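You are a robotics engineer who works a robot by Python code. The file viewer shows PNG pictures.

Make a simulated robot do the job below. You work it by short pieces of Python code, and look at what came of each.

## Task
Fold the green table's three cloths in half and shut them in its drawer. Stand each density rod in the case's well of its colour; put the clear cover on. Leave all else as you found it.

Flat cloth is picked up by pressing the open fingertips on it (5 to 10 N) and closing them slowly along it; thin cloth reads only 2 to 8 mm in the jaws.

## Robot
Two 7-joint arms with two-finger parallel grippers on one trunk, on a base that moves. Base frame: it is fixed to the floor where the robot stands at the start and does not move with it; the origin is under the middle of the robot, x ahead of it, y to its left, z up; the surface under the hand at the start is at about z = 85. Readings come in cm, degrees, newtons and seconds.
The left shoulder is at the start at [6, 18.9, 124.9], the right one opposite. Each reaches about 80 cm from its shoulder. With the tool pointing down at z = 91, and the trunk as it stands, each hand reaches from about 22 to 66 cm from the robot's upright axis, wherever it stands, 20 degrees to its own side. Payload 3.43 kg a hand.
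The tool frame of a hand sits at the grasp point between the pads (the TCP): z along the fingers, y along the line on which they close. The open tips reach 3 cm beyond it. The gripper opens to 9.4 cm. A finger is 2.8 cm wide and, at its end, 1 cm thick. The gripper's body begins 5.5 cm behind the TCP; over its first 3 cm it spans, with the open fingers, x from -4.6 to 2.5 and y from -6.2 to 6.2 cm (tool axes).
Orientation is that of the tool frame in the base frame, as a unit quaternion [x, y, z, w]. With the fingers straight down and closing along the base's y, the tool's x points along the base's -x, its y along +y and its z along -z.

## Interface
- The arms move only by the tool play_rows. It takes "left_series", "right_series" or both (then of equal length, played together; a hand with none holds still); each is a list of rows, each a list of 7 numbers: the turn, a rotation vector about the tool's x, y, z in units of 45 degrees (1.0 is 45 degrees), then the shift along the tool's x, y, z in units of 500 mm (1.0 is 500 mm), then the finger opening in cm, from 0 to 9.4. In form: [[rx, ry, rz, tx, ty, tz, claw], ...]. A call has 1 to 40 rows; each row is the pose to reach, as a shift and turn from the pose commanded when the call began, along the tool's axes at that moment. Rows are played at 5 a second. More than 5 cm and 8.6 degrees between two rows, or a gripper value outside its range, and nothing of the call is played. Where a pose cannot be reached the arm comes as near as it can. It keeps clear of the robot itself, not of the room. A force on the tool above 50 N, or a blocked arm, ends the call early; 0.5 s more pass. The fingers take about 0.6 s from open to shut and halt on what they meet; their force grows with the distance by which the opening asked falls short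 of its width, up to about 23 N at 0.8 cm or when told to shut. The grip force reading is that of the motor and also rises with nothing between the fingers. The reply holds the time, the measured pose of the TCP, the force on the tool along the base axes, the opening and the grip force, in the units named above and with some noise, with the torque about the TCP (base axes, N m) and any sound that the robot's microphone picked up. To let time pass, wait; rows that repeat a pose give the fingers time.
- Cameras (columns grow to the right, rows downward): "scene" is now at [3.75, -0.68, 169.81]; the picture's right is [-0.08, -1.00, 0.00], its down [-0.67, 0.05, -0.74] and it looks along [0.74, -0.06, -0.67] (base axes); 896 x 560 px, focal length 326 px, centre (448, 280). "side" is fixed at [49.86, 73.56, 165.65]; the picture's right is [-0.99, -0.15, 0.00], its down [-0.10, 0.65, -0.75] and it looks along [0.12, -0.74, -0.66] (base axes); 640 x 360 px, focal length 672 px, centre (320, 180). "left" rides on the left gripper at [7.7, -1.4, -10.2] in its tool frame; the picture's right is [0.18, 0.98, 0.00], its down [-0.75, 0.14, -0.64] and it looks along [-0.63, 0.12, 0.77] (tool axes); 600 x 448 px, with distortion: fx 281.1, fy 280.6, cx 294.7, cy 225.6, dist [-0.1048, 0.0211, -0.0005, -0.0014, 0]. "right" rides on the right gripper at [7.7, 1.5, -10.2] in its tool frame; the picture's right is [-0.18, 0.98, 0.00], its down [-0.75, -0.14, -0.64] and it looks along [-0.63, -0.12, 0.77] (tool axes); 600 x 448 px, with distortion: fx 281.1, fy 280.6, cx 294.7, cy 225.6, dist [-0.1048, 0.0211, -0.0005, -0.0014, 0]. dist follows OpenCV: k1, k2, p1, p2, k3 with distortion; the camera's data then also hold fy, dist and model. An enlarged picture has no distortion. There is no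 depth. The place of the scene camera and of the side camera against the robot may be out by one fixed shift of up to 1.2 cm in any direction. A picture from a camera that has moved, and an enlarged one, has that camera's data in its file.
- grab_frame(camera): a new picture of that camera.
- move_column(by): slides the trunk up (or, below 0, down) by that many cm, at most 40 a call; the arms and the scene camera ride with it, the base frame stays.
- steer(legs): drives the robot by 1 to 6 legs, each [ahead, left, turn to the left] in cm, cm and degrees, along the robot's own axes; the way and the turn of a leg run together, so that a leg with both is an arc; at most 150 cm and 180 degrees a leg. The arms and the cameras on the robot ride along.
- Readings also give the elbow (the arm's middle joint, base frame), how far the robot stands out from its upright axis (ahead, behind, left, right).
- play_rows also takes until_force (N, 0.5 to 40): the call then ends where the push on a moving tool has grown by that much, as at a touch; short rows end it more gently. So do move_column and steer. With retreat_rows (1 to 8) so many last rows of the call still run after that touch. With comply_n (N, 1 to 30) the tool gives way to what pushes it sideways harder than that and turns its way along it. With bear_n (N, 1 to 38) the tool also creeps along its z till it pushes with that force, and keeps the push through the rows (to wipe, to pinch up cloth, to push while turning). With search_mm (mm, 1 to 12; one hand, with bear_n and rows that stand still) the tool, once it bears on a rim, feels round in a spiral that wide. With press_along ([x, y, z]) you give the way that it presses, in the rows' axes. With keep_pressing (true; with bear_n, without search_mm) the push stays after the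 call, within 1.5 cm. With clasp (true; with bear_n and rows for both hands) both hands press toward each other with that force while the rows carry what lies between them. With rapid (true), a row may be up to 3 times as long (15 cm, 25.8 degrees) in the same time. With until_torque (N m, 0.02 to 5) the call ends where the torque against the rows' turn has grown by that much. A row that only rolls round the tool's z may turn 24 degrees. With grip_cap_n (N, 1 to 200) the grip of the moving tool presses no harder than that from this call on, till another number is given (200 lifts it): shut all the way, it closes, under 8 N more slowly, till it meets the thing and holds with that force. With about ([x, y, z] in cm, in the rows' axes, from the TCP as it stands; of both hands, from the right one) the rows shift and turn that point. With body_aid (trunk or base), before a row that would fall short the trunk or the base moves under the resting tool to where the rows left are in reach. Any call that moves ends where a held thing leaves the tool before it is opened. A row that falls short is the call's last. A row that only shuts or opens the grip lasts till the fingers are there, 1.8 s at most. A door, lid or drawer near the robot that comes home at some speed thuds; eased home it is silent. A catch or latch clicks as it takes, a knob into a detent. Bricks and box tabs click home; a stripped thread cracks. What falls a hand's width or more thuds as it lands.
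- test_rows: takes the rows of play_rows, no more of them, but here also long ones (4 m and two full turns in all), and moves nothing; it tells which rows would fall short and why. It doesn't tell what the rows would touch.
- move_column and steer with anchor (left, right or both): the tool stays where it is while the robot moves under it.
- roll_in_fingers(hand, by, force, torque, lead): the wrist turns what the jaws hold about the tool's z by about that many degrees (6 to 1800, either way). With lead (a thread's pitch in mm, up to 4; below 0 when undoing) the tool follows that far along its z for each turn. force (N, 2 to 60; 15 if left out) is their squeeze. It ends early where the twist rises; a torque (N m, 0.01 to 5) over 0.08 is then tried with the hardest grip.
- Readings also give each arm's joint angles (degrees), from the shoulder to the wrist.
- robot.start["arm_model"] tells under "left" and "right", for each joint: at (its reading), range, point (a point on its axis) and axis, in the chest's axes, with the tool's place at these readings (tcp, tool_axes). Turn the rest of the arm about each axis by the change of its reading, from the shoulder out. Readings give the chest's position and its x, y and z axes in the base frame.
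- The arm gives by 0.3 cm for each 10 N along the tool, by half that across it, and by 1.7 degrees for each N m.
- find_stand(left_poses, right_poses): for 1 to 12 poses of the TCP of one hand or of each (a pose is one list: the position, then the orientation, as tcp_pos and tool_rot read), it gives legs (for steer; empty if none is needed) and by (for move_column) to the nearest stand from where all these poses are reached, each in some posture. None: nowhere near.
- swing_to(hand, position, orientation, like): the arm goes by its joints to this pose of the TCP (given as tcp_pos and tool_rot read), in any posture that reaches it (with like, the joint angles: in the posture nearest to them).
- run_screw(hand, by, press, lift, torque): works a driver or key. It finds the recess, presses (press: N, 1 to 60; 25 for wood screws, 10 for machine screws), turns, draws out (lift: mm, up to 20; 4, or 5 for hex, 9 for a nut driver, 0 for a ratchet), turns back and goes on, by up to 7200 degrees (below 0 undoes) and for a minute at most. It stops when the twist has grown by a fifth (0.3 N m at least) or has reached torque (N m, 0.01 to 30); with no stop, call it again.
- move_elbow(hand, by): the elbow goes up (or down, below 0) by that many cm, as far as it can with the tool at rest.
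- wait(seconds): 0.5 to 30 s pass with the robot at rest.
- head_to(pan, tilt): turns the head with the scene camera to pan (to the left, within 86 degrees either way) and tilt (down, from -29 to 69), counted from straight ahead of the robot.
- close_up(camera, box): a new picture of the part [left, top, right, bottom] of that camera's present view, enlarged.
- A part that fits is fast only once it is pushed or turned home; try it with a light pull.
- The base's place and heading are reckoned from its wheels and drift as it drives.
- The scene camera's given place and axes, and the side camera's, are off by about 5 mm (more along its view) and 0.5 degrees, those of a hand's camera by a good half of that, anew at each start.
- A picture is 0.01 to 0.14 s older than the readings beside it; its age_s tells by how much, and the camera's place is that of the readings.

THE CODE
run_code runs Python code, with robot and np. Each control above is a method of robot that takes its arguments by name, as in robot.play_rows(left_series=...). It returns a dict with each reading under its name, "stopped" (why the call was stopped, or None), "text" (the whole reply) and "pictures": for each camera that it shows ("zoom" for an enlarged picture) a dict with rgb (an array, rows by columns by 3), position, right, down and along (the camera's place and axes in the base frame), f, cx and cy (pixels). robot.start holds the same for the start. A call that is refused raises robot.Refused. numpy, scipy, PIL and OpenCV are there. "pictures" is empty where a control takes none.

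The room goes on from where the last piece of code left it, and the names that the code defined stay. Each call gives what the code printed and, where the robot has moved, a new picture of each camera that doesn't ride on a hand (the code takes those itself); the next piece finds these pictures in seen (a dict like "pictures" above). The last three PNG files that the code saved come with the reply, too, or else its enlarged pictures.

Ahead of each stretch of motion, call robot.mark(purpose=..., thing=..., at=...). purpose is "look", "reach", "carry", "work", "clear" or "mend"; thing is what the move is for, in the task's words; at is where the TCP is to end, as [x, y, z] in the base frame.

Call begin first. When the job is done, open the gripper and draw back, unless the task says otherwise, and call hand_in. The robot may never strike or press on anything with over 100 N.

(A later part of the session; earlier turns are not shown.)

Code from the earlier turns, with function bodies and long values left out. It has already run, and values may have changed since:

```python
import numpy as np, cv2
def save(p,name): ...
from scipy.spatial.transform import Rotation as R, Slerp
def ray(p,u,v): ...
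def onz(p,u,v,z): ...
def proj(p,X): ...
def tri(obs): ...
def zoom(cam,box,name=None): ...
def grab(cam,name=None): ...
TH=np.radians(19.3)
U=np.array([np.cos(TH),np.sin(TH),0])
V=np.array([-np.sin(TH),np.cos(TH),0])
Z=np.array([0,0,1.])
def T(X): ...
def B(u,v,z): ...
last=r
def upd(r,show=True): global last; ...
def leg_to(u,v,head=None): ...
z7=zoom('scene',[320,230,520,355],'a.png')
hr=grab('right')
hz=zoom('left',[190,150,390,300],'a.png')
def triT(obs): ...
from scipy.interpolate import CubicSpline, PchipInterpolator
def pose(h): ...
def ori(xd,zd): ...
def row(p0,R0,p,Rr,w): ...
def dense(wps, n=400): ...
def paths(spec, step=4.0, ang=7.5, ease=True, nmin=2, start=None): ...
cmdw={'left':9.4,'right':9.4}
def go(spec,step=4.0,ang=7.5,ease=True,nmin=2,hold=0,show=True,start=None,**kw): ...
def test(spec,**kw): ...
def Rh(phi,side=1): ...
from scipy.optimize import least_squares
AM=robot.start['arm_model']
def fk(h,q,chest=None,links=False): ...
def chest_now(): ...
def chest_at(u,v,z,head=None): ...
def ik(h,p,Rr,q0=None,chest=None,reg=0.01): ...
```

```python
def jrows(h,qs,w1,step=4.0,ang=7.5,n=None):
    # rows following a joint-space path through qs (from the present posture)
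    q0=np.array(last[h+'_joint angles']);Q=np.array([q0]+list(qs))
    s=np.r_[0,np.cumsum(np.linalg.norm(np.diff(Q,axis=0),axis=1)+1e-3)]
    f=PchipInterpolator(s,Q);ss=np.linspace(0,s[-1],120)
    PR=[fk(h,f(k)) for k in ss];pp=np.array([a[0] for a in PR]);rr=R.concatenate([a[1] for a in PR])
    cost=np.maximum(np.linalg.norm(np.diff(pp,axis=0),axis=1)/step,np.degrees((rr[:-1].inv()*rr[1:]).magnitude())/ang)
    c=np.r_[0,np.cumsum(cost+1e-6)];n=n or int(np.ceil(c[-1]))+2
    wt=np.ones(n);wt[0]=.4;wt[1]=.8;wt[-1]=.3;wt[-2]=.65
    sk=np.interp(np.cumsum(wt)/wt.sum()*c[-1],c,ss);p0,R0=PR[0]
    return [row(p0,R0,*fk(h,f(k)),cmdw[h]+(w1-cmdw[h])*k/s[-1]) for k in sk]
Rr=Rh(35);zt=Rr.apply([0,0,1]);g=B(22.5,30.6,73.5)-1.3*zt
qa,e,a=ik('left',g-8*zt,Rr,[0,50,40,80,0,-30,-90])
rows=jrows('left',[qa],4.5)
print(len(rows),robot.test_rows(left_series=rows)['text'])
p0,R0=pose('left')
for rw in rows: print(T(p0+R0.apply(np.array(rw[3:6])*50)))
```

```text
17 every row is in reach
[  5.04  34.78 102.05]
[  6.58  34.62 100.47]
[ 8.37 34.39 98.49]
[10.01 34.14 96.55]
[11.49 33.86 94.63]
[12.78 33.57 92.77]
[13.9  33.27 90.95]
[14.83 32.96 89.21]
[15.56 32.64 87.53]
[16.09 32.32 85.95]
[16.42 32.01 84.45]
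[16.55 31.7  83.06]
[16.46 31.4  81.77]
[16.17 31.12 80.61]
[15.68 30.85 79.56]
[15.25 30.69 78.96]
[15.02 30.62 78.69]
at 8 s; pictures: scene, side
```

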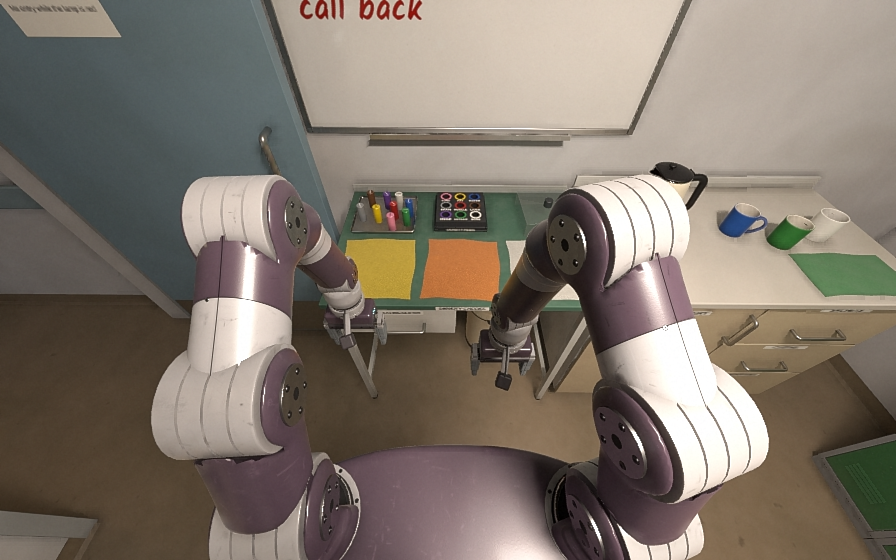

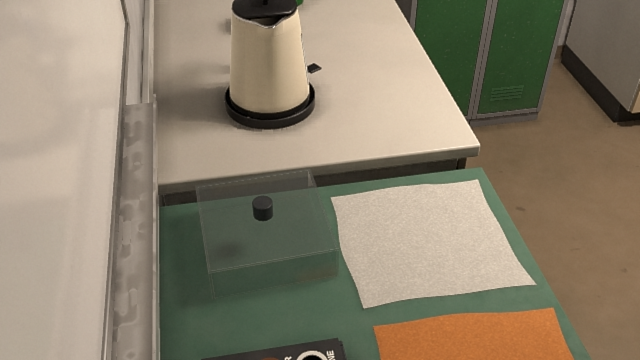

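```python
robot.mark(purpose='reach',thing='drawer handle',at=list(g))
upd(robot.play_rows(left_series=rows));cmdw['left']=4.5
h2=grab('left','a.png')
z9=zoom('scene',[340,270,480,358],'b.png')
```

```text
t 12.0 stopped: None | base [-39.02, 0.67, 20.2] T [-36.61  13.53] chest z 124.81
  left T [15.06 30.65 78.75] F [ 0.27 -0.73  1.  ] w 4.48 g 0.1 q [-4.1, 77.2, 40.7, 66.7, 3.2, -59.7, -89.9]
  right T [ -2.83   3.64 102.83] F [-0.09  0.03  0.3 ] w 9.41 g 0.1 q [-17.5, 17.9, 27.3, 120.1, 0.3, 14.5, 17.2]
  >> ["left joints allow a turn about the tool's z of: [80.0, -260.0]"]
at 12 s; pictures: scene, side, a.png, b.png
```

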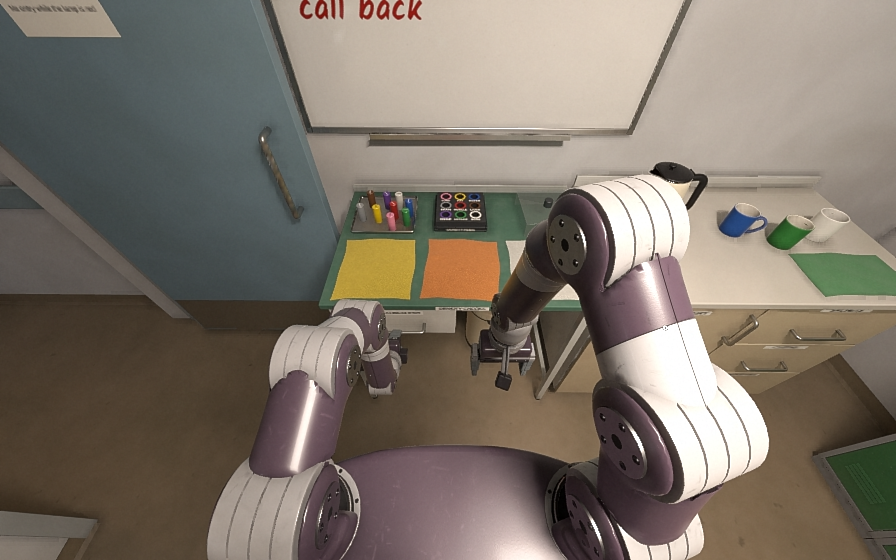

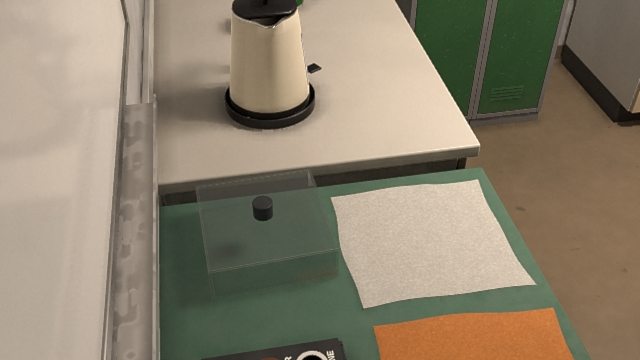

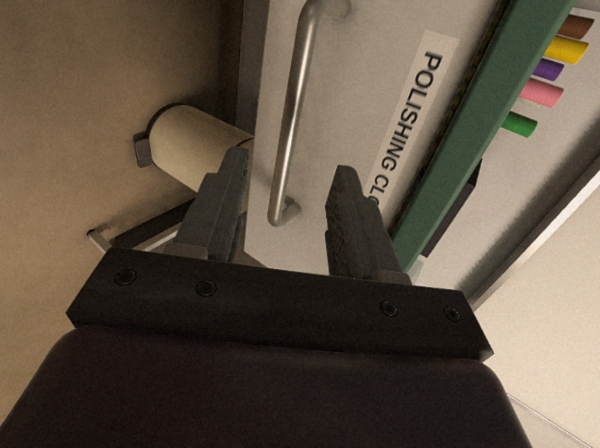

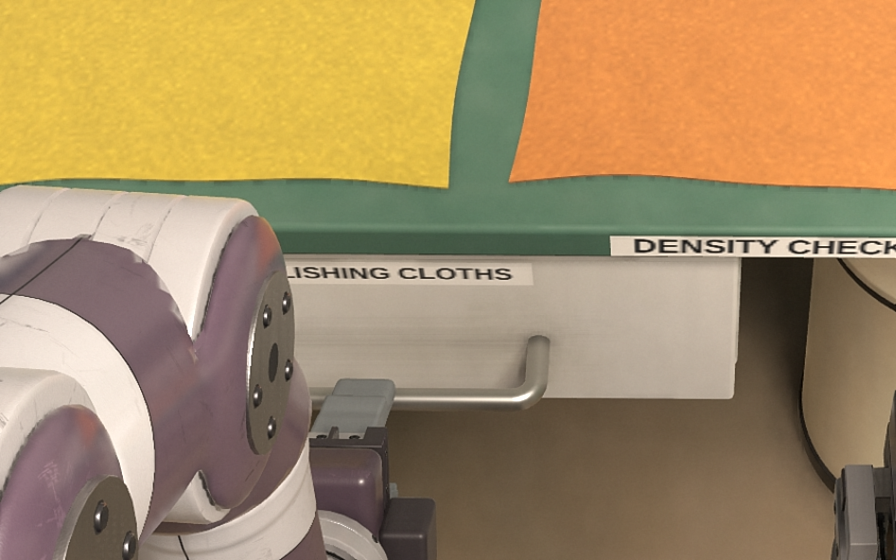

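```python
def plane(p,a,b):
    o,d1=ray(p,*a);_,d2=ray(p,*b);n=np.cross(d1,d2);n/=np.linalg.norm(n);return T(n),n@o
pl=[plane(h2,(305,30),(276,205)),plane(hz,(60,82),(280,120)),plane(z9,(400,399),(510,400))]
for v in [24,30.6,37]:
    for idx in [(0,1),(0,2),(0,1,2)]:
        A=np.array([[pl[i][0][0],pl[i][0][2]] for i in idx]);b=np.array([pl[i][1]-pl[i][0][1]*v for i in idx])
        print(v,idx,np.linalg.lstsq(A,b,rcond=None)[0])
print(triT([(h2,460,38),(hz,302,236)]),triT([(h2,425,30),(hz,301,234)]),triT([(h2,460,38),(hz,300,260)]))
print(triT([(h2,294,208),(z9,538,342)]))
zy=zoom('scene',[320,230,520,355],'a.png')
```

```text
24 (0, 1) [21.86 73.3 ]
24 (0, 2) [23.35 72.34]
24 (0, 1, 2) [22.69 72.73]
30.6 (0, 1) [21.92 73.17]
30.6 (0, 2) [23.37 72.25]
30.6 (0, 1, 2) [22.73 72.63]
37 (0, 1) [21.99 73.06]
37 (0, 2) [23.38 72.16]
37 (0, 1, 2) [22.76 72.53]
(array([23.7 , 38.55, 80.95]), [0.27, 0.27]) (array([25.4 , 38.66, 78.77]), [0.12, 0.12]) (array([25.55, 38.7 , 80.73]), [0.16, 0.16])
(array([26.3 , 22.31, 72.93]), [0.33, 0.33])
at 12 s; pictures: a.png
```

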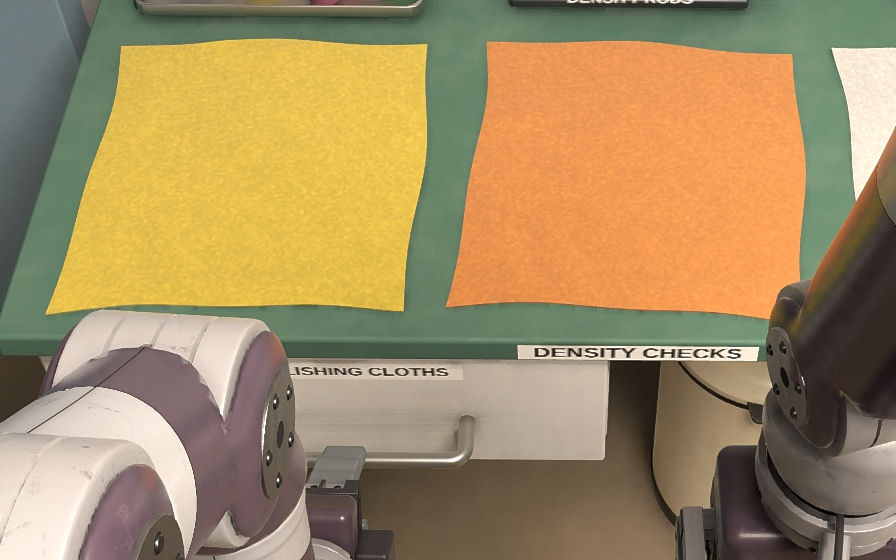

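```python
g=B(22.1,30.6,73.1)-1.4*zt
robot.mark(purpose='reach',thing='drawer handle',at=list(g))
go({'left':[(g,Rr,3.3)]},step=2.2)
go({'left':[(g,Rr,0)]},nmin=1,ease=False)
h3=grab('left','a.png')
print(robot.test_rows(**paths({'left':[(g-32*U,Rr,0)]},step=2))['text'])
```

```text
t 14.2 stopped: None | base [-39.02, 0.67, 20.2] T [-36.61  13.53] chest z 124.81
  left T [20.86 30.52 74.01] F [-0.11 -0.92  0.5 ] w 3.3 g 0.1 q [-3.6, 94.6, 28.0, 48.3, 3.1, -46.0, -90.6]
  right T [ -2.83   3.64 102.84] F [-0.09  0.03  0.3 ] w 9.41 g 0.0 q [-17.5, 17.8, 27.3, 120.1, 0.3, 14.5, 17.3]
  >> ["left joints allow a turn about the tool's z of: [80.0, -260.0]"]
t 15.0 stopped: None | base [-39.02, 0.67, 20.2] T [-36.61  13.53] chest z 124.82
  left T [21.11 30.56 74.31] F [ 0.18 -0.7   9.9 ] w 1.18 g 22.7 q [-3.7, 94.5, 27.9, 48.2, 3.6, -46.1, -90.5]
  right T [ -2.86   3.62 102.82] F [-0.16  0.16  0.2 ] w 9.41 g 0.0 q [-17.5, 18.0, 27.3, 119.9, 0.3, 14.6, 17.2]
  >> ["left joints allow a turn about the tool's z of: [80.0, -260.0]"]
every row is in reach
at 15 s; pictures: scene, side, a.png
```

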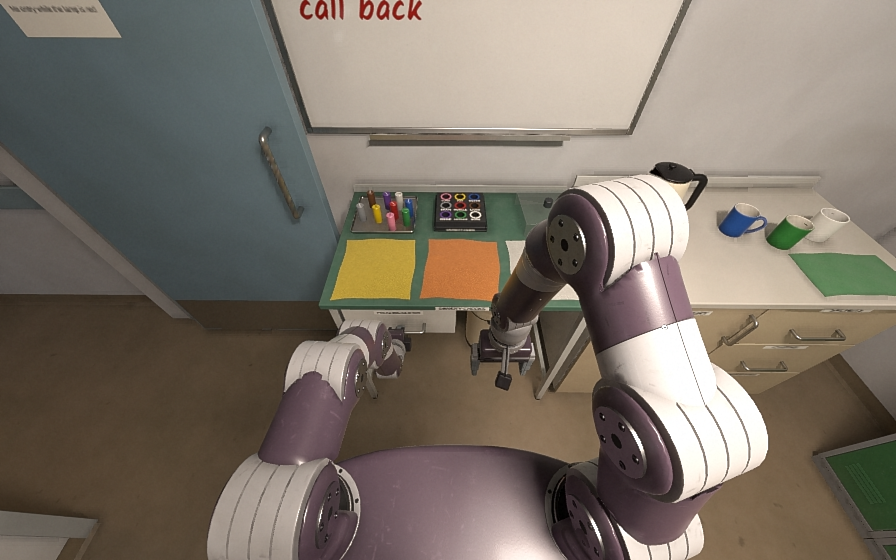

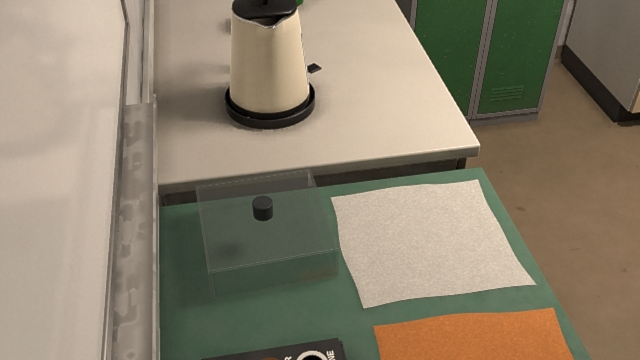

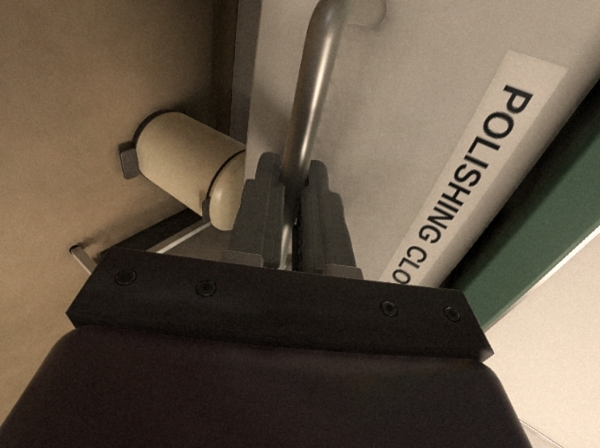

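```python
p0,R0=pose('left');gclosed=p0.copy()
robot.mark(purpose='work',thing='drawer',at=list(p0-30*U))
r=go({'left':[(p0-23*U,R0,0)]},step=1.8,comply_n=8)
h4=grab('left','a.png')
z10=zoom('scene',[290,270,530,420],'b.png')
```

```text
t 18.3 stopped: None | base [-39.02, 0.67, 20.3] T [-36.61  13.53] chest z 124.81
  left T [-1.85 30.33 74.21] F [ 4.39 -4.72 -7.7 ] w 1.18 g 23.0 q [-11.0, 86.3, 55.6, 68.1, 9.1, -84.6, -84.2]
  right T [ -2.8    3.62 102.83] F [0.03 0.09 0.2 ] w 9.41 g 0.0 q [-17.5, 17.8, 27.3, 120.1, 0.3, 14.5, 17.3]
  >> ["left joints allow a turn about the tool's z of: [90.0, -250.0]"]
at 18 s; pictures: scene, side, a.png, b.png
```

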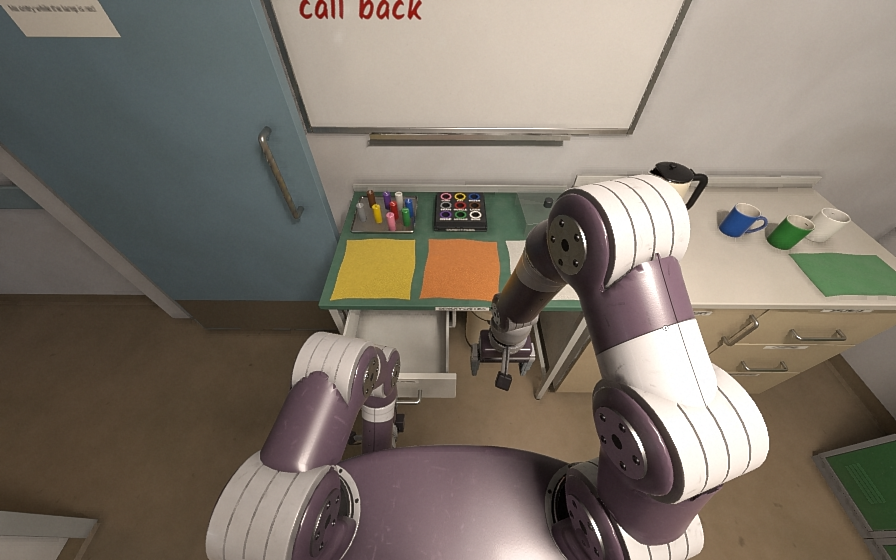

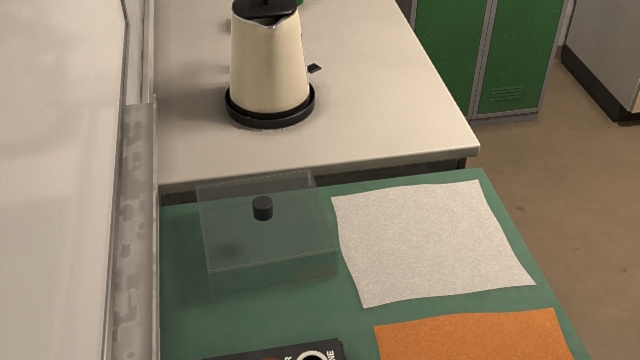

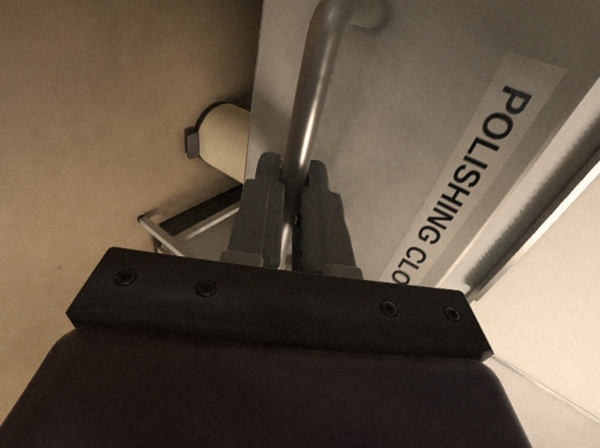

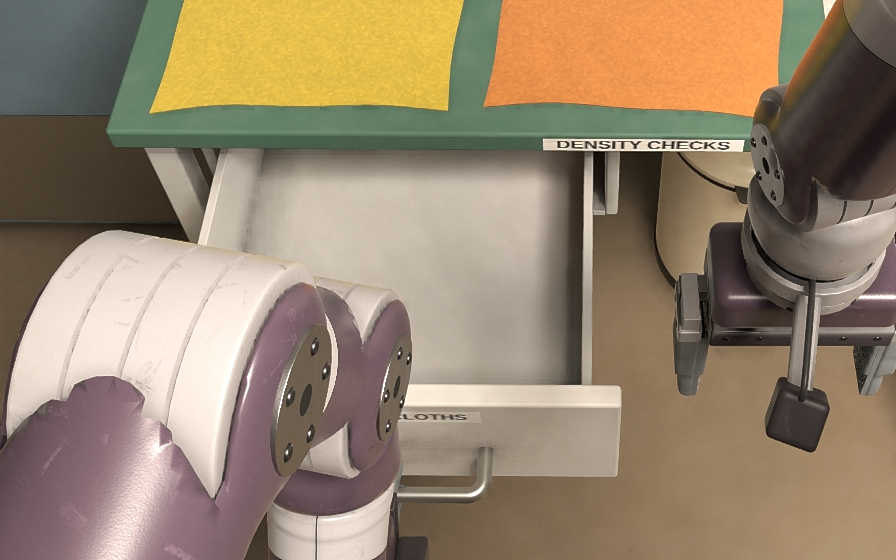

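```python
p0,R0=pose('left')
r=go({'left':[(p0-7*U+0.1*Z,R0,0)]},step=1.2,ease=False,until_force=10,comply_n=8)
z10=zoom('scene',[290,280,530,430],'b.png')
```

```text
t 21.5 stopped: None | base [-39.02, 0.67, 20.2] T [-36.61  13.53] chest z 124.81
  left T [-8.83 30.19 74.16] F [ 4.   -3.41 -4.7 ] w 1.18 g 23.4 q [-27.8, 91.5, 61.0, 66.9, 23.6, -91.9, -72.3]
  right T [ -2.81   3.57 102.83] F [0.  0.  0.2] w 9.41 g 0.1 q [-17.5, 17.9, 27.3, 120.0, 0.3, 14.6, 17.3]
  >> ["left joints allow a turn about the tool's z of: [100.0, -130.0]"]
at 22 s; pictures: scene, side, b.png
```

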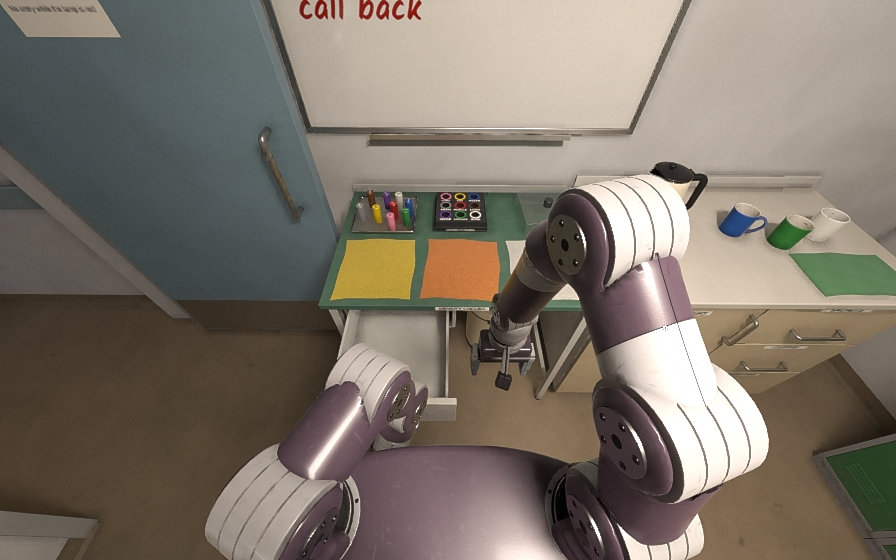

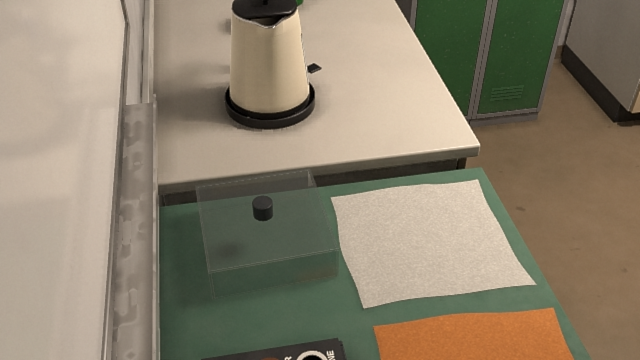

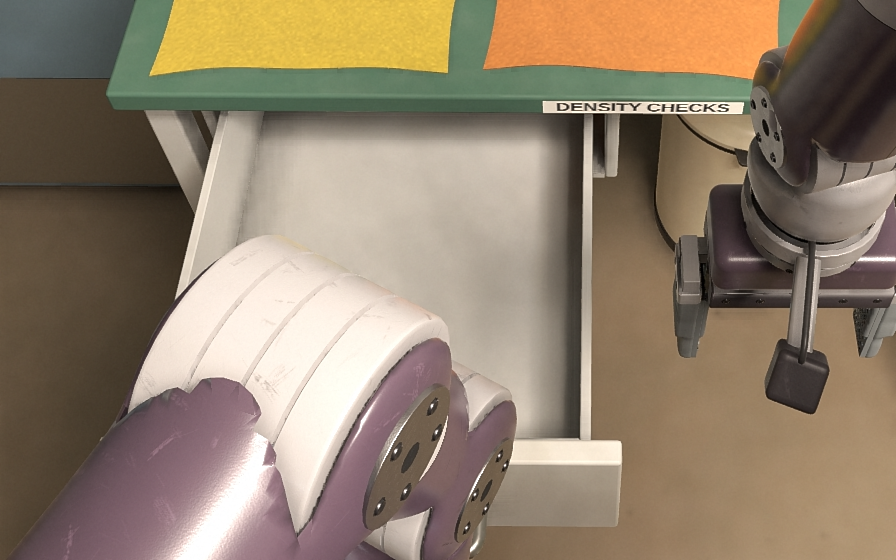

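```python
TH=np.radians(20.2)
U=np.array([np.cos(TH),np.sin(TH),0]);V=np.array([-np.sin(TH),np.cos(TH),0])
print('closed',T(gclosed),'open',T(pose('left')[0]),'base',T(np.array(last['robot x, y, heading'][:2]+[0])))
for z in [76,77,78,79,80,81]:
    print(z,'Lout',T(onz(z10,220,113,z)),'Lin',T(onz(z10,228,113,z)),'Rin',T(onz(z10,583,300,z)),'Rout',T(onz(z10,592,300,z)),'front top',T(onz(z10,621,441,z)),T(onz(z10,621,461,z)))
for z in [67,68,69,70,71]:
    print(z,'floor L',T(onz(z10,262,115,z)),T(onz(z10,240,240,z)))
def cloth_outline(p,kind,z=85):
    hsv=cv2.cvtColor(cv2.GaussianBlur(p['rgb'],(5,5),0),cv2.COLOR_RGB2HSV).astype(int);H,S,Vv=hsv[...,0],hsv[...,1],hsv[...,2]
    m={'y':(H>=19)&(H<=32)&(S>130)&(Vv>90),'o':(H>=6)&(H<=17)&(S>135)&(Vv>100)}[kind].astype(np.uint8)
    cs,_=cv2.findContours(cv2.morphologyEx(m,cv2.MORPH_OPEN,np.ones((3,3))),cv2.RETR_EXTERNAL,cv2.CHAIN_APPROX_NONE)
    c=max(cs,key=cv2.contourArea)[:,0,:]
    return np.array([T(onz(p,a,b,z)) for a,b in c[::3]])
zy=zoom('scene',[320,225,520,350],'a.png')
for k in 'yo':
    O=cloth_outline(zy,k)
    print(k,'corners',[O[np.argmax(O[:,0]*a+O[:,1]*b)][:2] for a,b in [(1,1),(1,-1),(-1,-1),(-1,1)]])
    vc=(O[:,1].max()+O[:,1].min())/2;uc=(O[:,0].max()+O[:,0].min())/2
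    for dv in [-10,-5,0,5,10]:
        s=O[abs(O[:,1]-vc-dv)<0.6];print('  v',round(vc+dv,1),s[:,0].min().round(2),s[:,0].max().round(2))
    s=O[abs(O[:,0]-uc)<0.6];print('  mid v',s[:,1].min(),s[:,1].max())
print('edge',T(onz(zy,100,360,85)),T(onz(zy,700,361,85)))
```

```text
closed [21.58 30.23 74.31] open [-8.35 30.33 74.16] base [-36.39  14.1    0.  ]
76 Lout [30.46 47.9  76.  ] Lin [30.46 47.16 76.  ] Rin [11.84 14.39 76.  ] Rout [11.84 13.65 76.  ] front top [ 0.23 11.45 76.  ] [-1.27 11.48 76.  ]
77 Lout [29.77 47.53 77.  ] Lin [29.77 46.8  77.  ] Rin [11.35 14.38 77.  ] Rout [11.35 13.65 77.  ] front top [-0.13 11.48 77.  ] [-1.62 11.5  77.  ]
78 Lout [29.08 47.16 78.  ] Lin [29.08 46.44 78.  ] Rin [10.86 14.38 78.  ] Rout [10.86 13.65 78.  ] front top [-0.49 11.5  78.  ] [-1.97 11.53 78.  ]
79 Lout [28.39 46.79 79.  ] Lin [28.39 46.08 79.  ] Rin [10.37 14.37 79.  ] Rout [10.37 13.65 79.  ] front top [-0.86 11.53 79.  ] [-2.32 11.55 79.  ]
80 Lout [27.69 46.42 80.  ] Lin [27.69 45.72 80.  ] Rin [ 9.88 14.36 80.  ] Rout [ 9.88 13.66 80.  ] front top [-1.22 11.55 80.  ] [-2.67 11.58 80.  ]
81 Lout [27.   46.05 81.  ] Lin [27.   45.36 81.  ] Rin [ 9.39 14.36 81.  ] Rout [ 9.39 13.66 81.  ] front top [-1.59 11.58 81.  ] [-3.02 11.6  81.  ]
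67 floor L [36.44 46.93 67.  ] [22.31 46.54 67.  ]
68 floor L [35.75 46.6  68.  ] [21.76 46.21 68.  ]
69 floor L [35.06 46.28 69.  ] [21.21 45.89 69.  ]
70 floor L [34.37 45.95 70.  ] [20.66 45.57 70.  ]
71 floor L [33.68 45.62 71.  ] [20.11 45.24 71.  ]
y corners [array([55.75, 51.29]), array([55.87, 26.26]), array([28.46, 26.16]), array([28.19, 51.29])]
  v 28.4 28.64 55.87
  v 33.4 28.99 56.11
  v 38.4 28.9 56.6
  v 43.4 28.99 56.48
  v 48.4 28.63 55.87
  mid v 25.435049959949154 51.096864711960755
o corners [array([56.23, 20.87]), array([54.66, -3.99]), array([27.84, -0.39]), array([28.9 , 22.84])]
  v -0.6 27.75 54.9
  v 4.4 28.37 55.74
  v 9.4 28.64 56.35
  v 14.4 29.08 56.23
  v 19.4 29.17 56.23
  mid v -3.9335893354346143 21.77890315649887
edge [26.1  47.02 85.  ] [26.02  4.95 85.  ]
at 22 s; pictures: a.png
```

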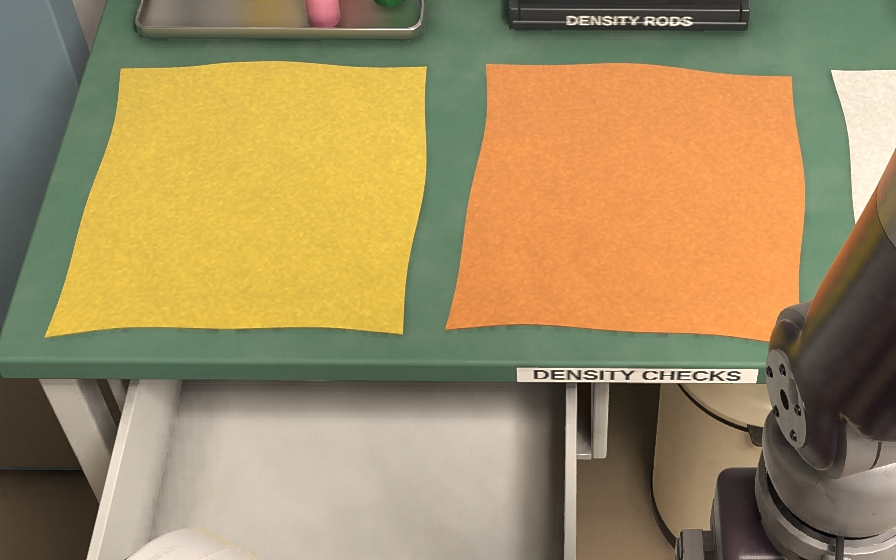

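```python
RL=ori(V,-Z);RR=ori(-V,-Z)
# stand for yellow
su,sv=-15.5,36.0
ch=chest_at(su,sv,124.8)
qL,e,a=ik('left',B(42,48.3,96),RL,[0,40,20,80,0,30,-90],ch);print(qL,e,a)
qR,e,a=ik('right',B(42,28.3,96),RR,[0,40,20,80,0,30,90],ch);print(qR,e,a)
for P in [(42,10,87.5),(19,0,84),(5.5,0,72.5)]:
    v0=38.3 if P[1] else 30.2
    print(P,ik('left',B(P[0],v0+10,P[2]),RL,qL,ch),ik('right',B(P[0],v0-10,P[2]),RR,qR,ch))
p0,R0=pose('left')
q1,e,a=ik('left',p0-3.5*zt,R0);print(q1,e)
q2,e,a=ik('left',B(-10,29.5,89),Rh(55),[-10,55,70,90,8,-70,-85]);print(q2,e)
rowsL=jrows('left',[q1,q2,qL],4.5)
rowsR=jrows('right',[qR],4.5,n=len(rowsL))
print(len(rowsL),robot.test_rows(left_series=rowsL,right_series=rowsR)['text'])
for rw in rowsL: print(T(p0+R0.apply(np.array(rw[3:6])*50)),T((R0*R.from_rotvec(np.array(rw[:3])*np.pi/4)).apply([0,0,1])))
```

```text
[ -7.22  62.84  12.07  59.53   0.04  45.65 -82.8 ] 0.0001777001873094297 0.00028826619671045014
[-16.07  71.82 -12.26  82.62 163.   -34.86 119.79] 1.5063178476143289 10.504725634662456
(42, 10, 87.5) (array([ -7.23,  76.55,  11.04,  50.52,   0.04,  41.97, -82.8 ]), np.float64(7.443963755490994e-05), np.float64(6.892173648980305e-05)) (array([-15.65,  84.11, -12.27,  74.67, 163.  , -30.49, 120.09]), np.float64(1.5387095247372995), np.float64(9.50000681008396))
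(19, 0, 84) (array([-27.08,  52.68,  35.58,  91.46,   9.62,   0.35, -72.54]), np.float64(0.00014996584080621033), np.float64(0.0005724868319722255)) (array([ -6.22,  39.63,  58.09,  82.34, 159.48,  -0.04, 116.74]), np.float64(0.0005430663952787671), np.float64(0.002683312903958162))
(5.5, 0, 72.5) (array([-44.07,  68.88,  51.07,  79.51,  -0.23, -19.42, -45.72]), np.float64(0.0002698778291515749), np.float64(0.0004914080032296867)) (array([ -7.72,  50.55,  94.  ,  47.2 , 163.  ,  10.48, 114.41]), np.float64(0.5471880200163198), np.float64(3.466846715388834))
[-48.62  88.81  64.98  70.39  39.16 -88.64 -58.02] 0.0006913078786893397
[-19.87  38.49  70.29 110.68  11.75 -73.18 -76.89] 0.00013710095420016964
18 left hand would fall short: row 1, 2, 5, 6, 7, 8 (row 1: the arm would meet the robot's body; short by 0.7 cm and 0.0 degrees; another posture of the arm reaches the last pose; with body_aid the robot looks for a place from which the rows are in reach)
right hand would fall short: row 12 (row 12: joint 5 at its end (1 is at the shoulder); short by 1.0 cm and 291.0 degrees; another posture of the arm reaches the last pose; with body_aid the robot looks for a place from which the rows are in reach)
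[-9.65 29.95 74.81] [ 0.83  0.   -0.55]
[-11.32  30.61  76.44] [ 0.81  0.02 -0.58]
[-10.29  29.5   79.69] [ 0.75  0.04 -0.66]
[-9.2  28.79 83.23] [ 0.71  0.03 -0.71]
[-8.75 28.83 86.97] [ 0.66  0.01 -0.76]
[-9.96 29.55 88.83] [ 0.57 -0.   -0.82]
[-10.74  29.74  87.34] [ 0.46  0.   -0.89]
[-9.19 29.23 85.83] [ 0.35 -0.   -0.94]
[-5.64 28.51 84.95] [ 0.25 -0.01 -0.97]
[-1.9  27.99 84.88] [ 0.19 -0.02 -0.98]
[ 1.83 27.62 85.35] [ 0.15 -0.02 -0.99]
[ 5.49 27.32 86.24] [ 0.11 -0.02 -0.99]
[ 9.04 27.08 87.51] [ 0.08 -0.01 -1.  ]
[12.45 26.84 89.12] [ 0.05 -0.01 -1.  ]
[15.69 26.61 91.06] [ 0.03 -0.01 -1.  ]
[18.7  26.34 93.32] [ 0.01 -0.   -1.  ]
[20.52 26.15 94.96] [ 0. -0. -1.]
[21.31 26.05 95.77] [-0. -0. -1.]
at 22 s; pictures: scene, side
```

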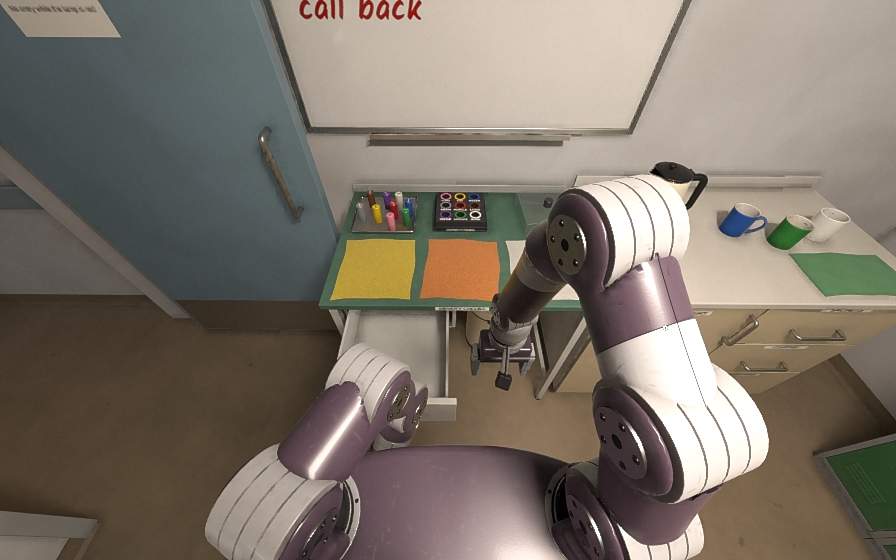

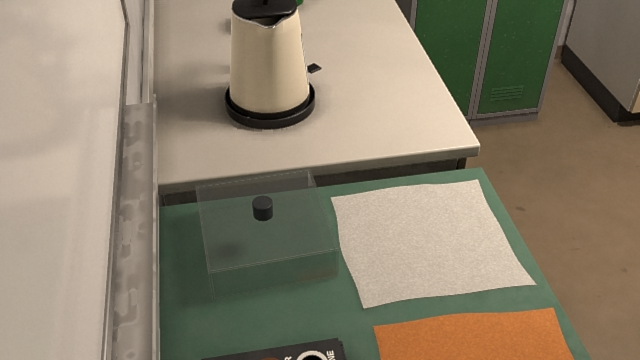

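```python
su,sv=-15.5,38.3
ch=chest_at(su,sv,124.8)
qL,e,a=ik('left',B(42,48.3,96),RL,[0,40,20,80,0,30,-90],ch);print(qL,e,a)
qR,e,a=ik('right',B(42,28.3,96),RR,[0,40,20,80,0,30,-90],ch);print(qR,e,a)
p0,R0=pose('left')
bar=p0+1.4*zt
z50=Rh(50).apply([0,0,1])
q1,e,a=ik('left',bar-4.2*z50,Rh(50));print(q1,e)
q2,e,a=ik('left',B(-8.5,30,85),Rh(78),[-10,55,60,90,8,-40,-85]);print(q2,e)
q3,e,a=ik('left',B(2,28,91),Rh(90),[-10,45,40,90,0,5,-80]);print(q3,e)
rowsL=jrows('left',[q1,q2,q3,qL],4.5)
for rw in rowsL: rw[6]=3.6
for i,rw in enumerate(rowsL[6:]): rw[6]=min(4.5,3.6+0.45*i)
rowsR=jrows('right',[qR],4.5,n=len(rowsL))
print(len(rowsL),robot.test_rows(left_series=rowsL,right_series=rowsR)['text'])
for rw in rowsL: print(T(p0+R0.apply(np.array(rw[3:6])*50)),T((R0*R.from_rotvec(np.array(rw[:3])*np.pi/4)).apply([0,0,1])))
```

```text
[ -9.72  63.73  11.47  58.45   0.04  46.44 -80.31] 0.00019132320560005683 0.0003113072629554309
[ -9.81  63.74  11.47  58.42  -0.    46.45 -80.19] 0.00019149229358671926 0.0003117642847901151
[-17.63  76.12  61.73  84.66  11.36 -81.34 -77.99] 0.00016762206049044797
[ -8.49  40.22  58.04 105.11   2.99 -35.29 -84.08] 6.674739706677752e-05
[ -8.11  37.14  39.26  96.07   0.29   7.5  -82.13] 2.8554445711471825e-05
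17 every row is in reach
[-8.72 30.4  74.46] [ 0.8   0.01 -0.6 ]
[-9.44 30.45 75.13] [ 0.74  0.01 -0.68]
[-9.79 30.32 76.45] [ 0.64 -0.   -0.77]
[-8.45 30.04 79.08] [ 0.54 -0.   -0.84]
[-7.31 29.98 82.21] [ 0.43 -0.   -0.9 ]
[-7.47 30.03 84.32] [ 0.31 -0.   -0.95]
[-8.54 29.99 84.93] [ 0.19 -0.   -0.98]
[-6.87 29.43 85.9 ] [ 0.07 -0.   -1.  ]
[-3.38 28.83 87.57] [ 0.02 -0.   -1.  ]
[-0.01 28.32 89.5 ] [ 0. -0. -1.]
[ 3.25 27.84 91.61] [-0. -0. -1.]
[ 6.64 27.28 93.47] [-0.01  0.   -1.  ]
[10.23 26.6  94.86] [-0.03  0.   -1.  ]
[13.97 25.77 95.68] [-0.03  0.   -1.  ]
[17.75 24.8  95.93] [-0.02  0.   -1.  ]
[20.19 24.1  95.85] [-0.01  0.   -1.  ]
[21.31 23.75 95.77] [-0. -0. -1.]
at 22 s; pictures: scene, side
```

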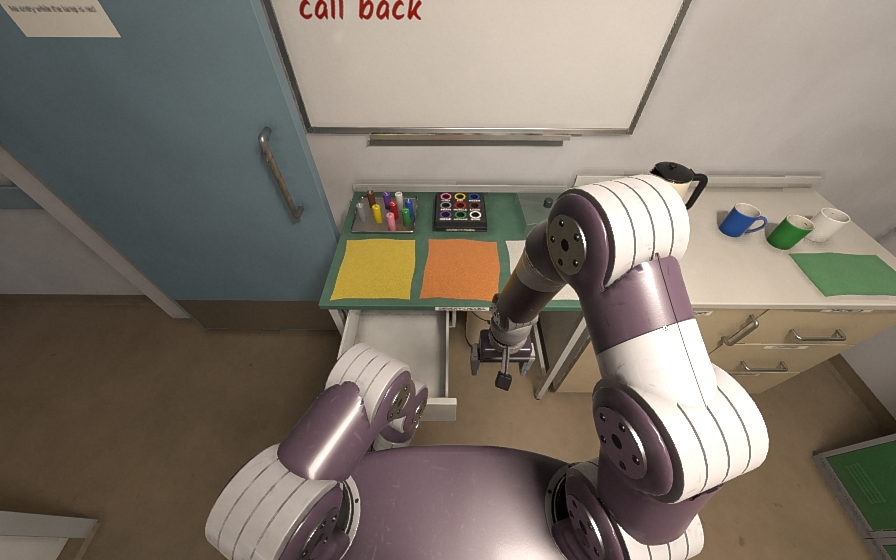

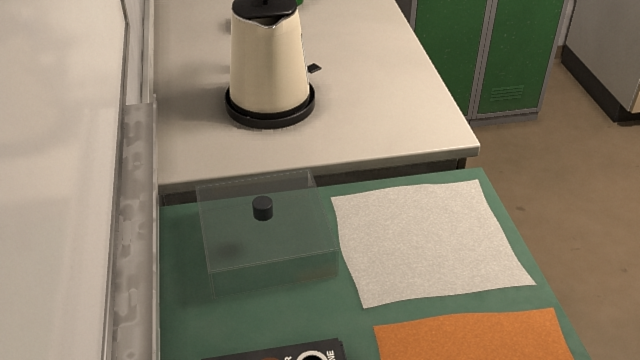

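```python
pLf,RLf=fk('left',qL);pRf,RRf=fk('right',qR)
cmdw['left']=3.4
wl=[(bar-4.3*z50,Rh(50),3.4),(B(-10.5,30.3,83),Rh(74),3.4),(B(-7,29.8,88),Rh(88),3.8),(B(4,27.5,93.5),Rh(90),4.5),(pLf,RLf,4.5)]
rowsL=paths({'left':wl})['left_series']
rowsR=jrows('right',[qR],4.5,n=len(rowsL))
print(len(rowsL),robot.test_rows(left_series=rowsL,right_series=rowsR)['text'])
for rw in rowsL:
    Rk=R0*R.from_rotvec(np.array(rw[:3])*np.pi/4);pk=p0+R0.apply(np.array(rw[3:6])*50)
    print(T(pk),'upper tip',T(pk+Rk.apply([0,rw[6]/2+1,3])),'lower',T(pk+Rk.apply([0,-rw[6]/2,3])))
print(T(bar))
```

```text
17 every row is in reach
[-8.73 30.33 74.51] upper tip [-4.71 30.37 74.87] lower [-7.35 30.35 71.35]
[-9.43 30.32 75.36] upper tip [-5.39 30.34 75.31] lower [-8.37 30.33 72.07]
[-9.97 30.31 76.65] upper tip [-5.97 30.31 76.09] lower [-9.34 30.31 73.26]
[-10.22  30.31  78.26] upper tip [-6.33 30.31 77.19] lower [-10.03  30.31  74.82]
[-10.41  30.3   80.21] upper tip [-6.68 30.3  78.66] lower [-10.66  30.3   76.78]
[-10.5   30.3   82.38] upper tip [-7.   30.3  80.37] lower [-11.18  30.3   79.  ]
[-9.78 30.21 84.87] upper tip [-6.49 30.21 82.44] lower [-10.97  30.21  81.59]
[-7.45 29.87 87.58] upper tip [-4.4  29.87 84.75] lower [-9.15 29.87 84.47]
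[-4.46 29.31 89.88] upper tip [-1.39 29.31 86.96] lower [-6.39 29.31 86.83]
[-1.08 28.6  91.7 ] upper tip [ 2.07 28.6  88.74] lower [-3.14 28.6  88.67]
[ 2.49 27.82 93.09] upper tip [ 5.71 27.82 90.1 ] lower [ 0.3  27.82 90.08]
[ 6.21 27.03 94.  ] upper tip [ 9.46 27.03 91.  ] lower [ 3.96 27.03 91.  ]
[ 9.96 26.22 94.77] upper tip [13.21 26.22 91.77] lower [ 7.71 26.22 91.77]
[13.74 25.4  95.38] upper tip [16.98 25.4  92.38] lower [11.48 25.4  92.38]
[17.54 24.57 95.78] upper tip [20.78 24.56 92.77] lower [15.28 24.57 92.78]
[20.02 24.02 95.9 ] upper tip [23.26 24.02 92.89] lower [17.76 24.02 92.9 ]
[21.16 23.76 95.91] upper tip [24.41 23.76 92.9 ] lower [18.91 23.77 92.91]
[-7.2  30.31 73.36]
at 22 s; pictures: scene, side
```

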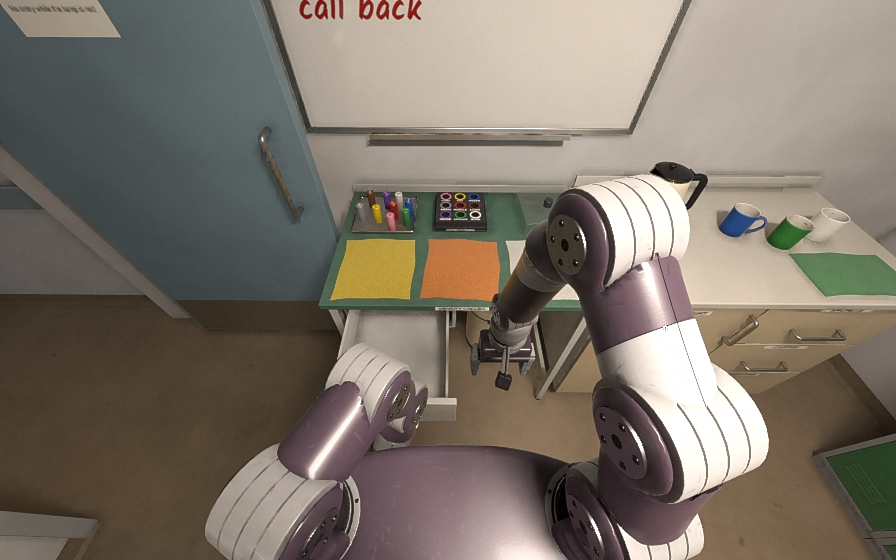

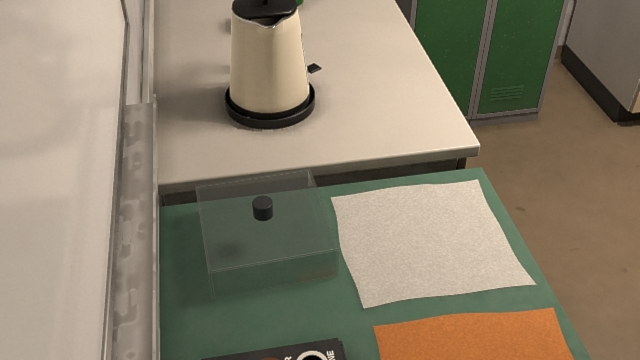

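```python
robot.mark(purpose='clear',thing='drawer handle',at=list(pLf))
upd(robot.play_rows(left_series=[[0,0,0,0,0,0,3.4]]+rowsL,right_series=[[0,0,0,0,0,0,9.4]]+rowsR));cmdw.update(left=4.5,right=4.5)
zd=zoom('scene',[290,280,530,430],'c.png')
hl0=grab('left');hr0=grab('right')
if not last['stopped']:
    robot.mark(purpose='reach',thing='yellow cloth',at=list(B(42,48.3,88)))
    upd(robot.steer(legs=[leg_to(su,sv)]))
    hl=grab('left','a.png');hr=grab('right','b.png')
```

```text
t 26.7 stopped: None | base [-39.02, 0.67, 20.2] T [-36.39  14.1 ] chest z 124.81
  left T [20.95 24.19 96.06] F [-0.29 -0.21  0.  ] w 4.42 g 0.0 q [-9.3, 64.4, 6.3, 64.9, 0.3, 44.2, -80.1]
  right T [21.28  3.87 95.87] F [-0.15  0.16  0.3 ] w 4.51 g 0.2 q [-9.8, 64.5, 8.7, 61.1, 0.2, 45.8, -80.4]
  >> ["left joints allow a turn about the tool's z of: [90.0, -250.0]", "right joints allow a turn about the tool's z of: [250.0, -90.0]"]
t 29.3 stopped: None | base [-27.71, 29.31, 20.0] T [-15.88  37.08] chest z 124.81
  left T [41.76 47.6  96.03] F [-0.48 -0.14  0.1 ] w 4.42 g 0.1 q [-9.3, 64.4, 6.3, 65.0, 0.3, 44.1, -80.1]
  right T [42.11 27.3  95.81] F [-0.06  0.13  0.  ] w 4.51 g 0.0 q [-9.8, 64.6, 8.6, 60.9, 0.2, 45.9, -80.3]
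at 29 s; pictures: scene, side, c.png, a.png, b.png
```

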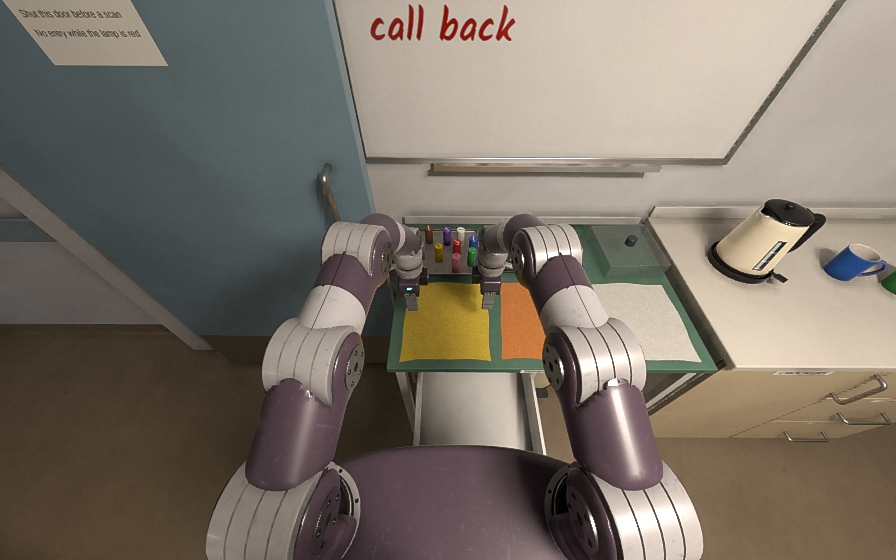

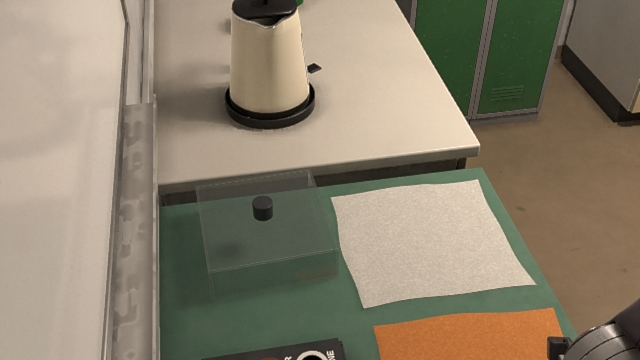

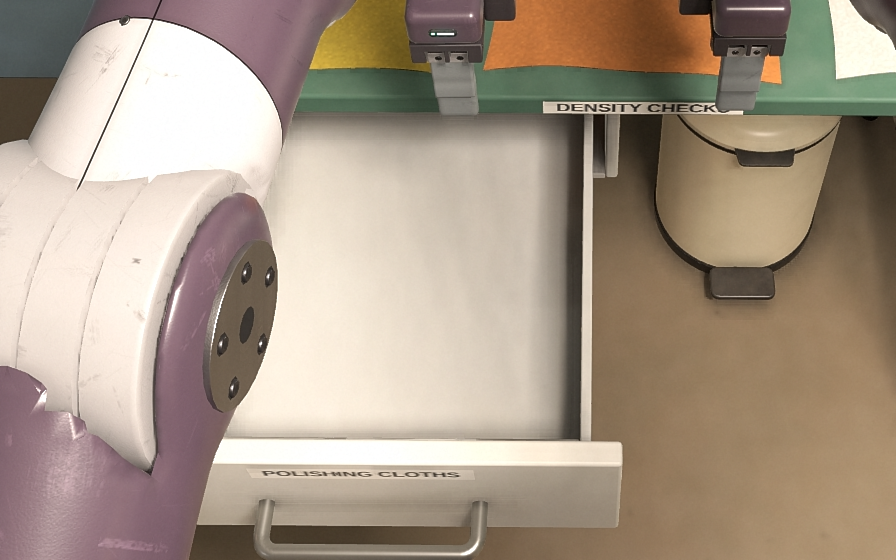

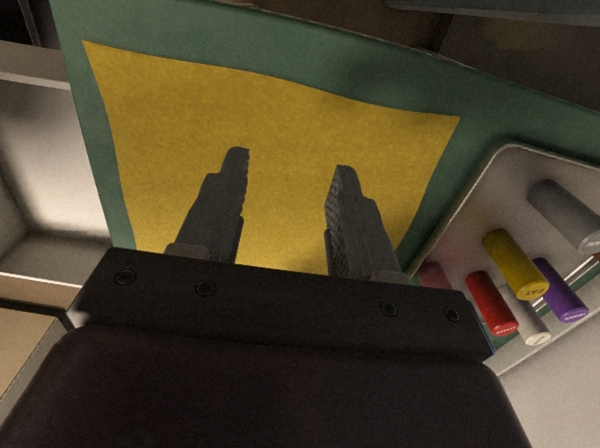

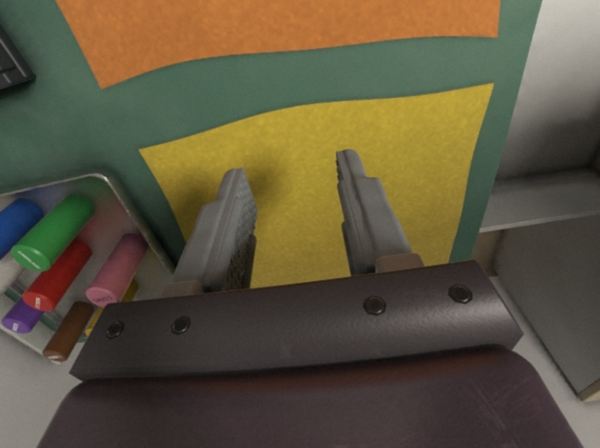

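```python
def outline(p,kind,z,seed):
    hsv=cv2.cvtColor(cv2.GaussianBlur(p['rgb'],(3,3),0),cv2.COLOR_RGB2HSV).astype(int);H,S,Vv=hsv[...,0],hsv[...,1],hsv[...,2]
    m={'y':(H>=18)&(H<=33)&(S>125)&(Vv>60),'o':(H>=5)&(H<=17)&(S>130)&(Vv>60),'w':(S<60)&(Vv>110)}[kind].astype(np.uint8)
    m=cv2.morphologyEx(m,cv2.MORPH_OPEN,np.ones((3,3)))
    n,lab=cv2.connectedComponents(m);a,b=proj(p,seed).round().astype(int)
    cs,_=cv2.findContours((lab==lab[b,a]).astype(np.uint8),cv2.RETR_EXTERNAL,cv2.CHAIN_APPROX_NONE)
    c=max(cs,key=cv2.contourArea)[:,0,:]
    return np.array([T(onz(p,a,b,z)) for a,b in c[::2]])
def report(O,vs):
    print(' corners',[O[np.argmax(O[:,0]*a+O[:,1]*b)][:2] for a,b in [(1,1),(1,-1),(-1,-1),(-1,1)]])
    for v in vs:
        s=O[abs(O[:,1]-v)<0.5]
        if len(s):print('  v',v,s[:,0].min().round(2),s[:,0].max().round(2),'mid',((s[:,0].min()+s[:,0].max())/2).round(2))
    uc=(O[:,0].max()+O[:,0].min())/2;s=O[abs(O[:,0]-uc)<1.0];print('  mid v',s[:,1].min().round(2),s[:,1].max().round(2))
for z in [85,84.5]:
    report(outline(hl,'y',z,B(35,48,85)),[49,47,44,41]);report(outline(hr,'y',z,B(35,28,85)),[27,29,32,35])
zy=zoom('scene',[380,270,540,370],'a.png')
report(outline(zy,'y',85,B(35,38,85)),[47,38,29])
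```

```text
corners [array([54.02, 51.15]), array([54.75, 36.95]), array([27.6 , 31.15]), array([26.71, 51.15])]
  v 49 26.93 54.17 mid 40.55
  v 47 27.28 54.26 mid 40.77
  v 44 27.5 54.68 mid 41.09
  v 41 27.38 54.98 mid 41.18
  mid v 31.15 50.91
 corners [array([51.05, 45.45]), array([54.84, 26.56]), array([27.34, 26.43]), array([27.97, 45.62])]
  v 27 27.31 54.87 mid 41.09
  v 29 27.59 54.8 mid 41.19
  v 32 27.87 54.86 mid 41.37
  v 35 27.85 55.14 mid 41.5
  mid v 25.65 45.7
 corners [array([54.34, 51.04]), array([55.09, 36.52]), array([27.3 , 30.57]), array([26.38, 51.05])]
  v 49 26.59 54.5 mid 40.55
  v 47 26.95 54.58 mid 40.77
  v 44 27.17 54.91 mid 41.04
  v 41 27.1 55.29 mid 41.2
  mid v 30.57 50.81
 corners [array([51.3 , 46.07]), array([55.18, 26.73]), array([27.02, 26.6 ]), array([27.67, 46.25])]
  v 27 26.99 55.2 mid 41.09
  v 29 27.22 55.12 mid 41.17
  v 32 27.55 55.19 mid 41.37
  v 35 27.57 55.47 mid 41.52
  mid v 25.8 46.33
 corners [array([55.05, 46.47]), array([55.7 , 26.76]), array([28.14, 25.52]), array([27.81, 50.69])]
  v 47 28.39 54.98 mid 41.68
  v 38 28.53 56.34 mid 42.43
  v 29 28.46 55.63 mid 42.05
  mid v 24.85 50.51
at 29 s; pictures: a.png
```

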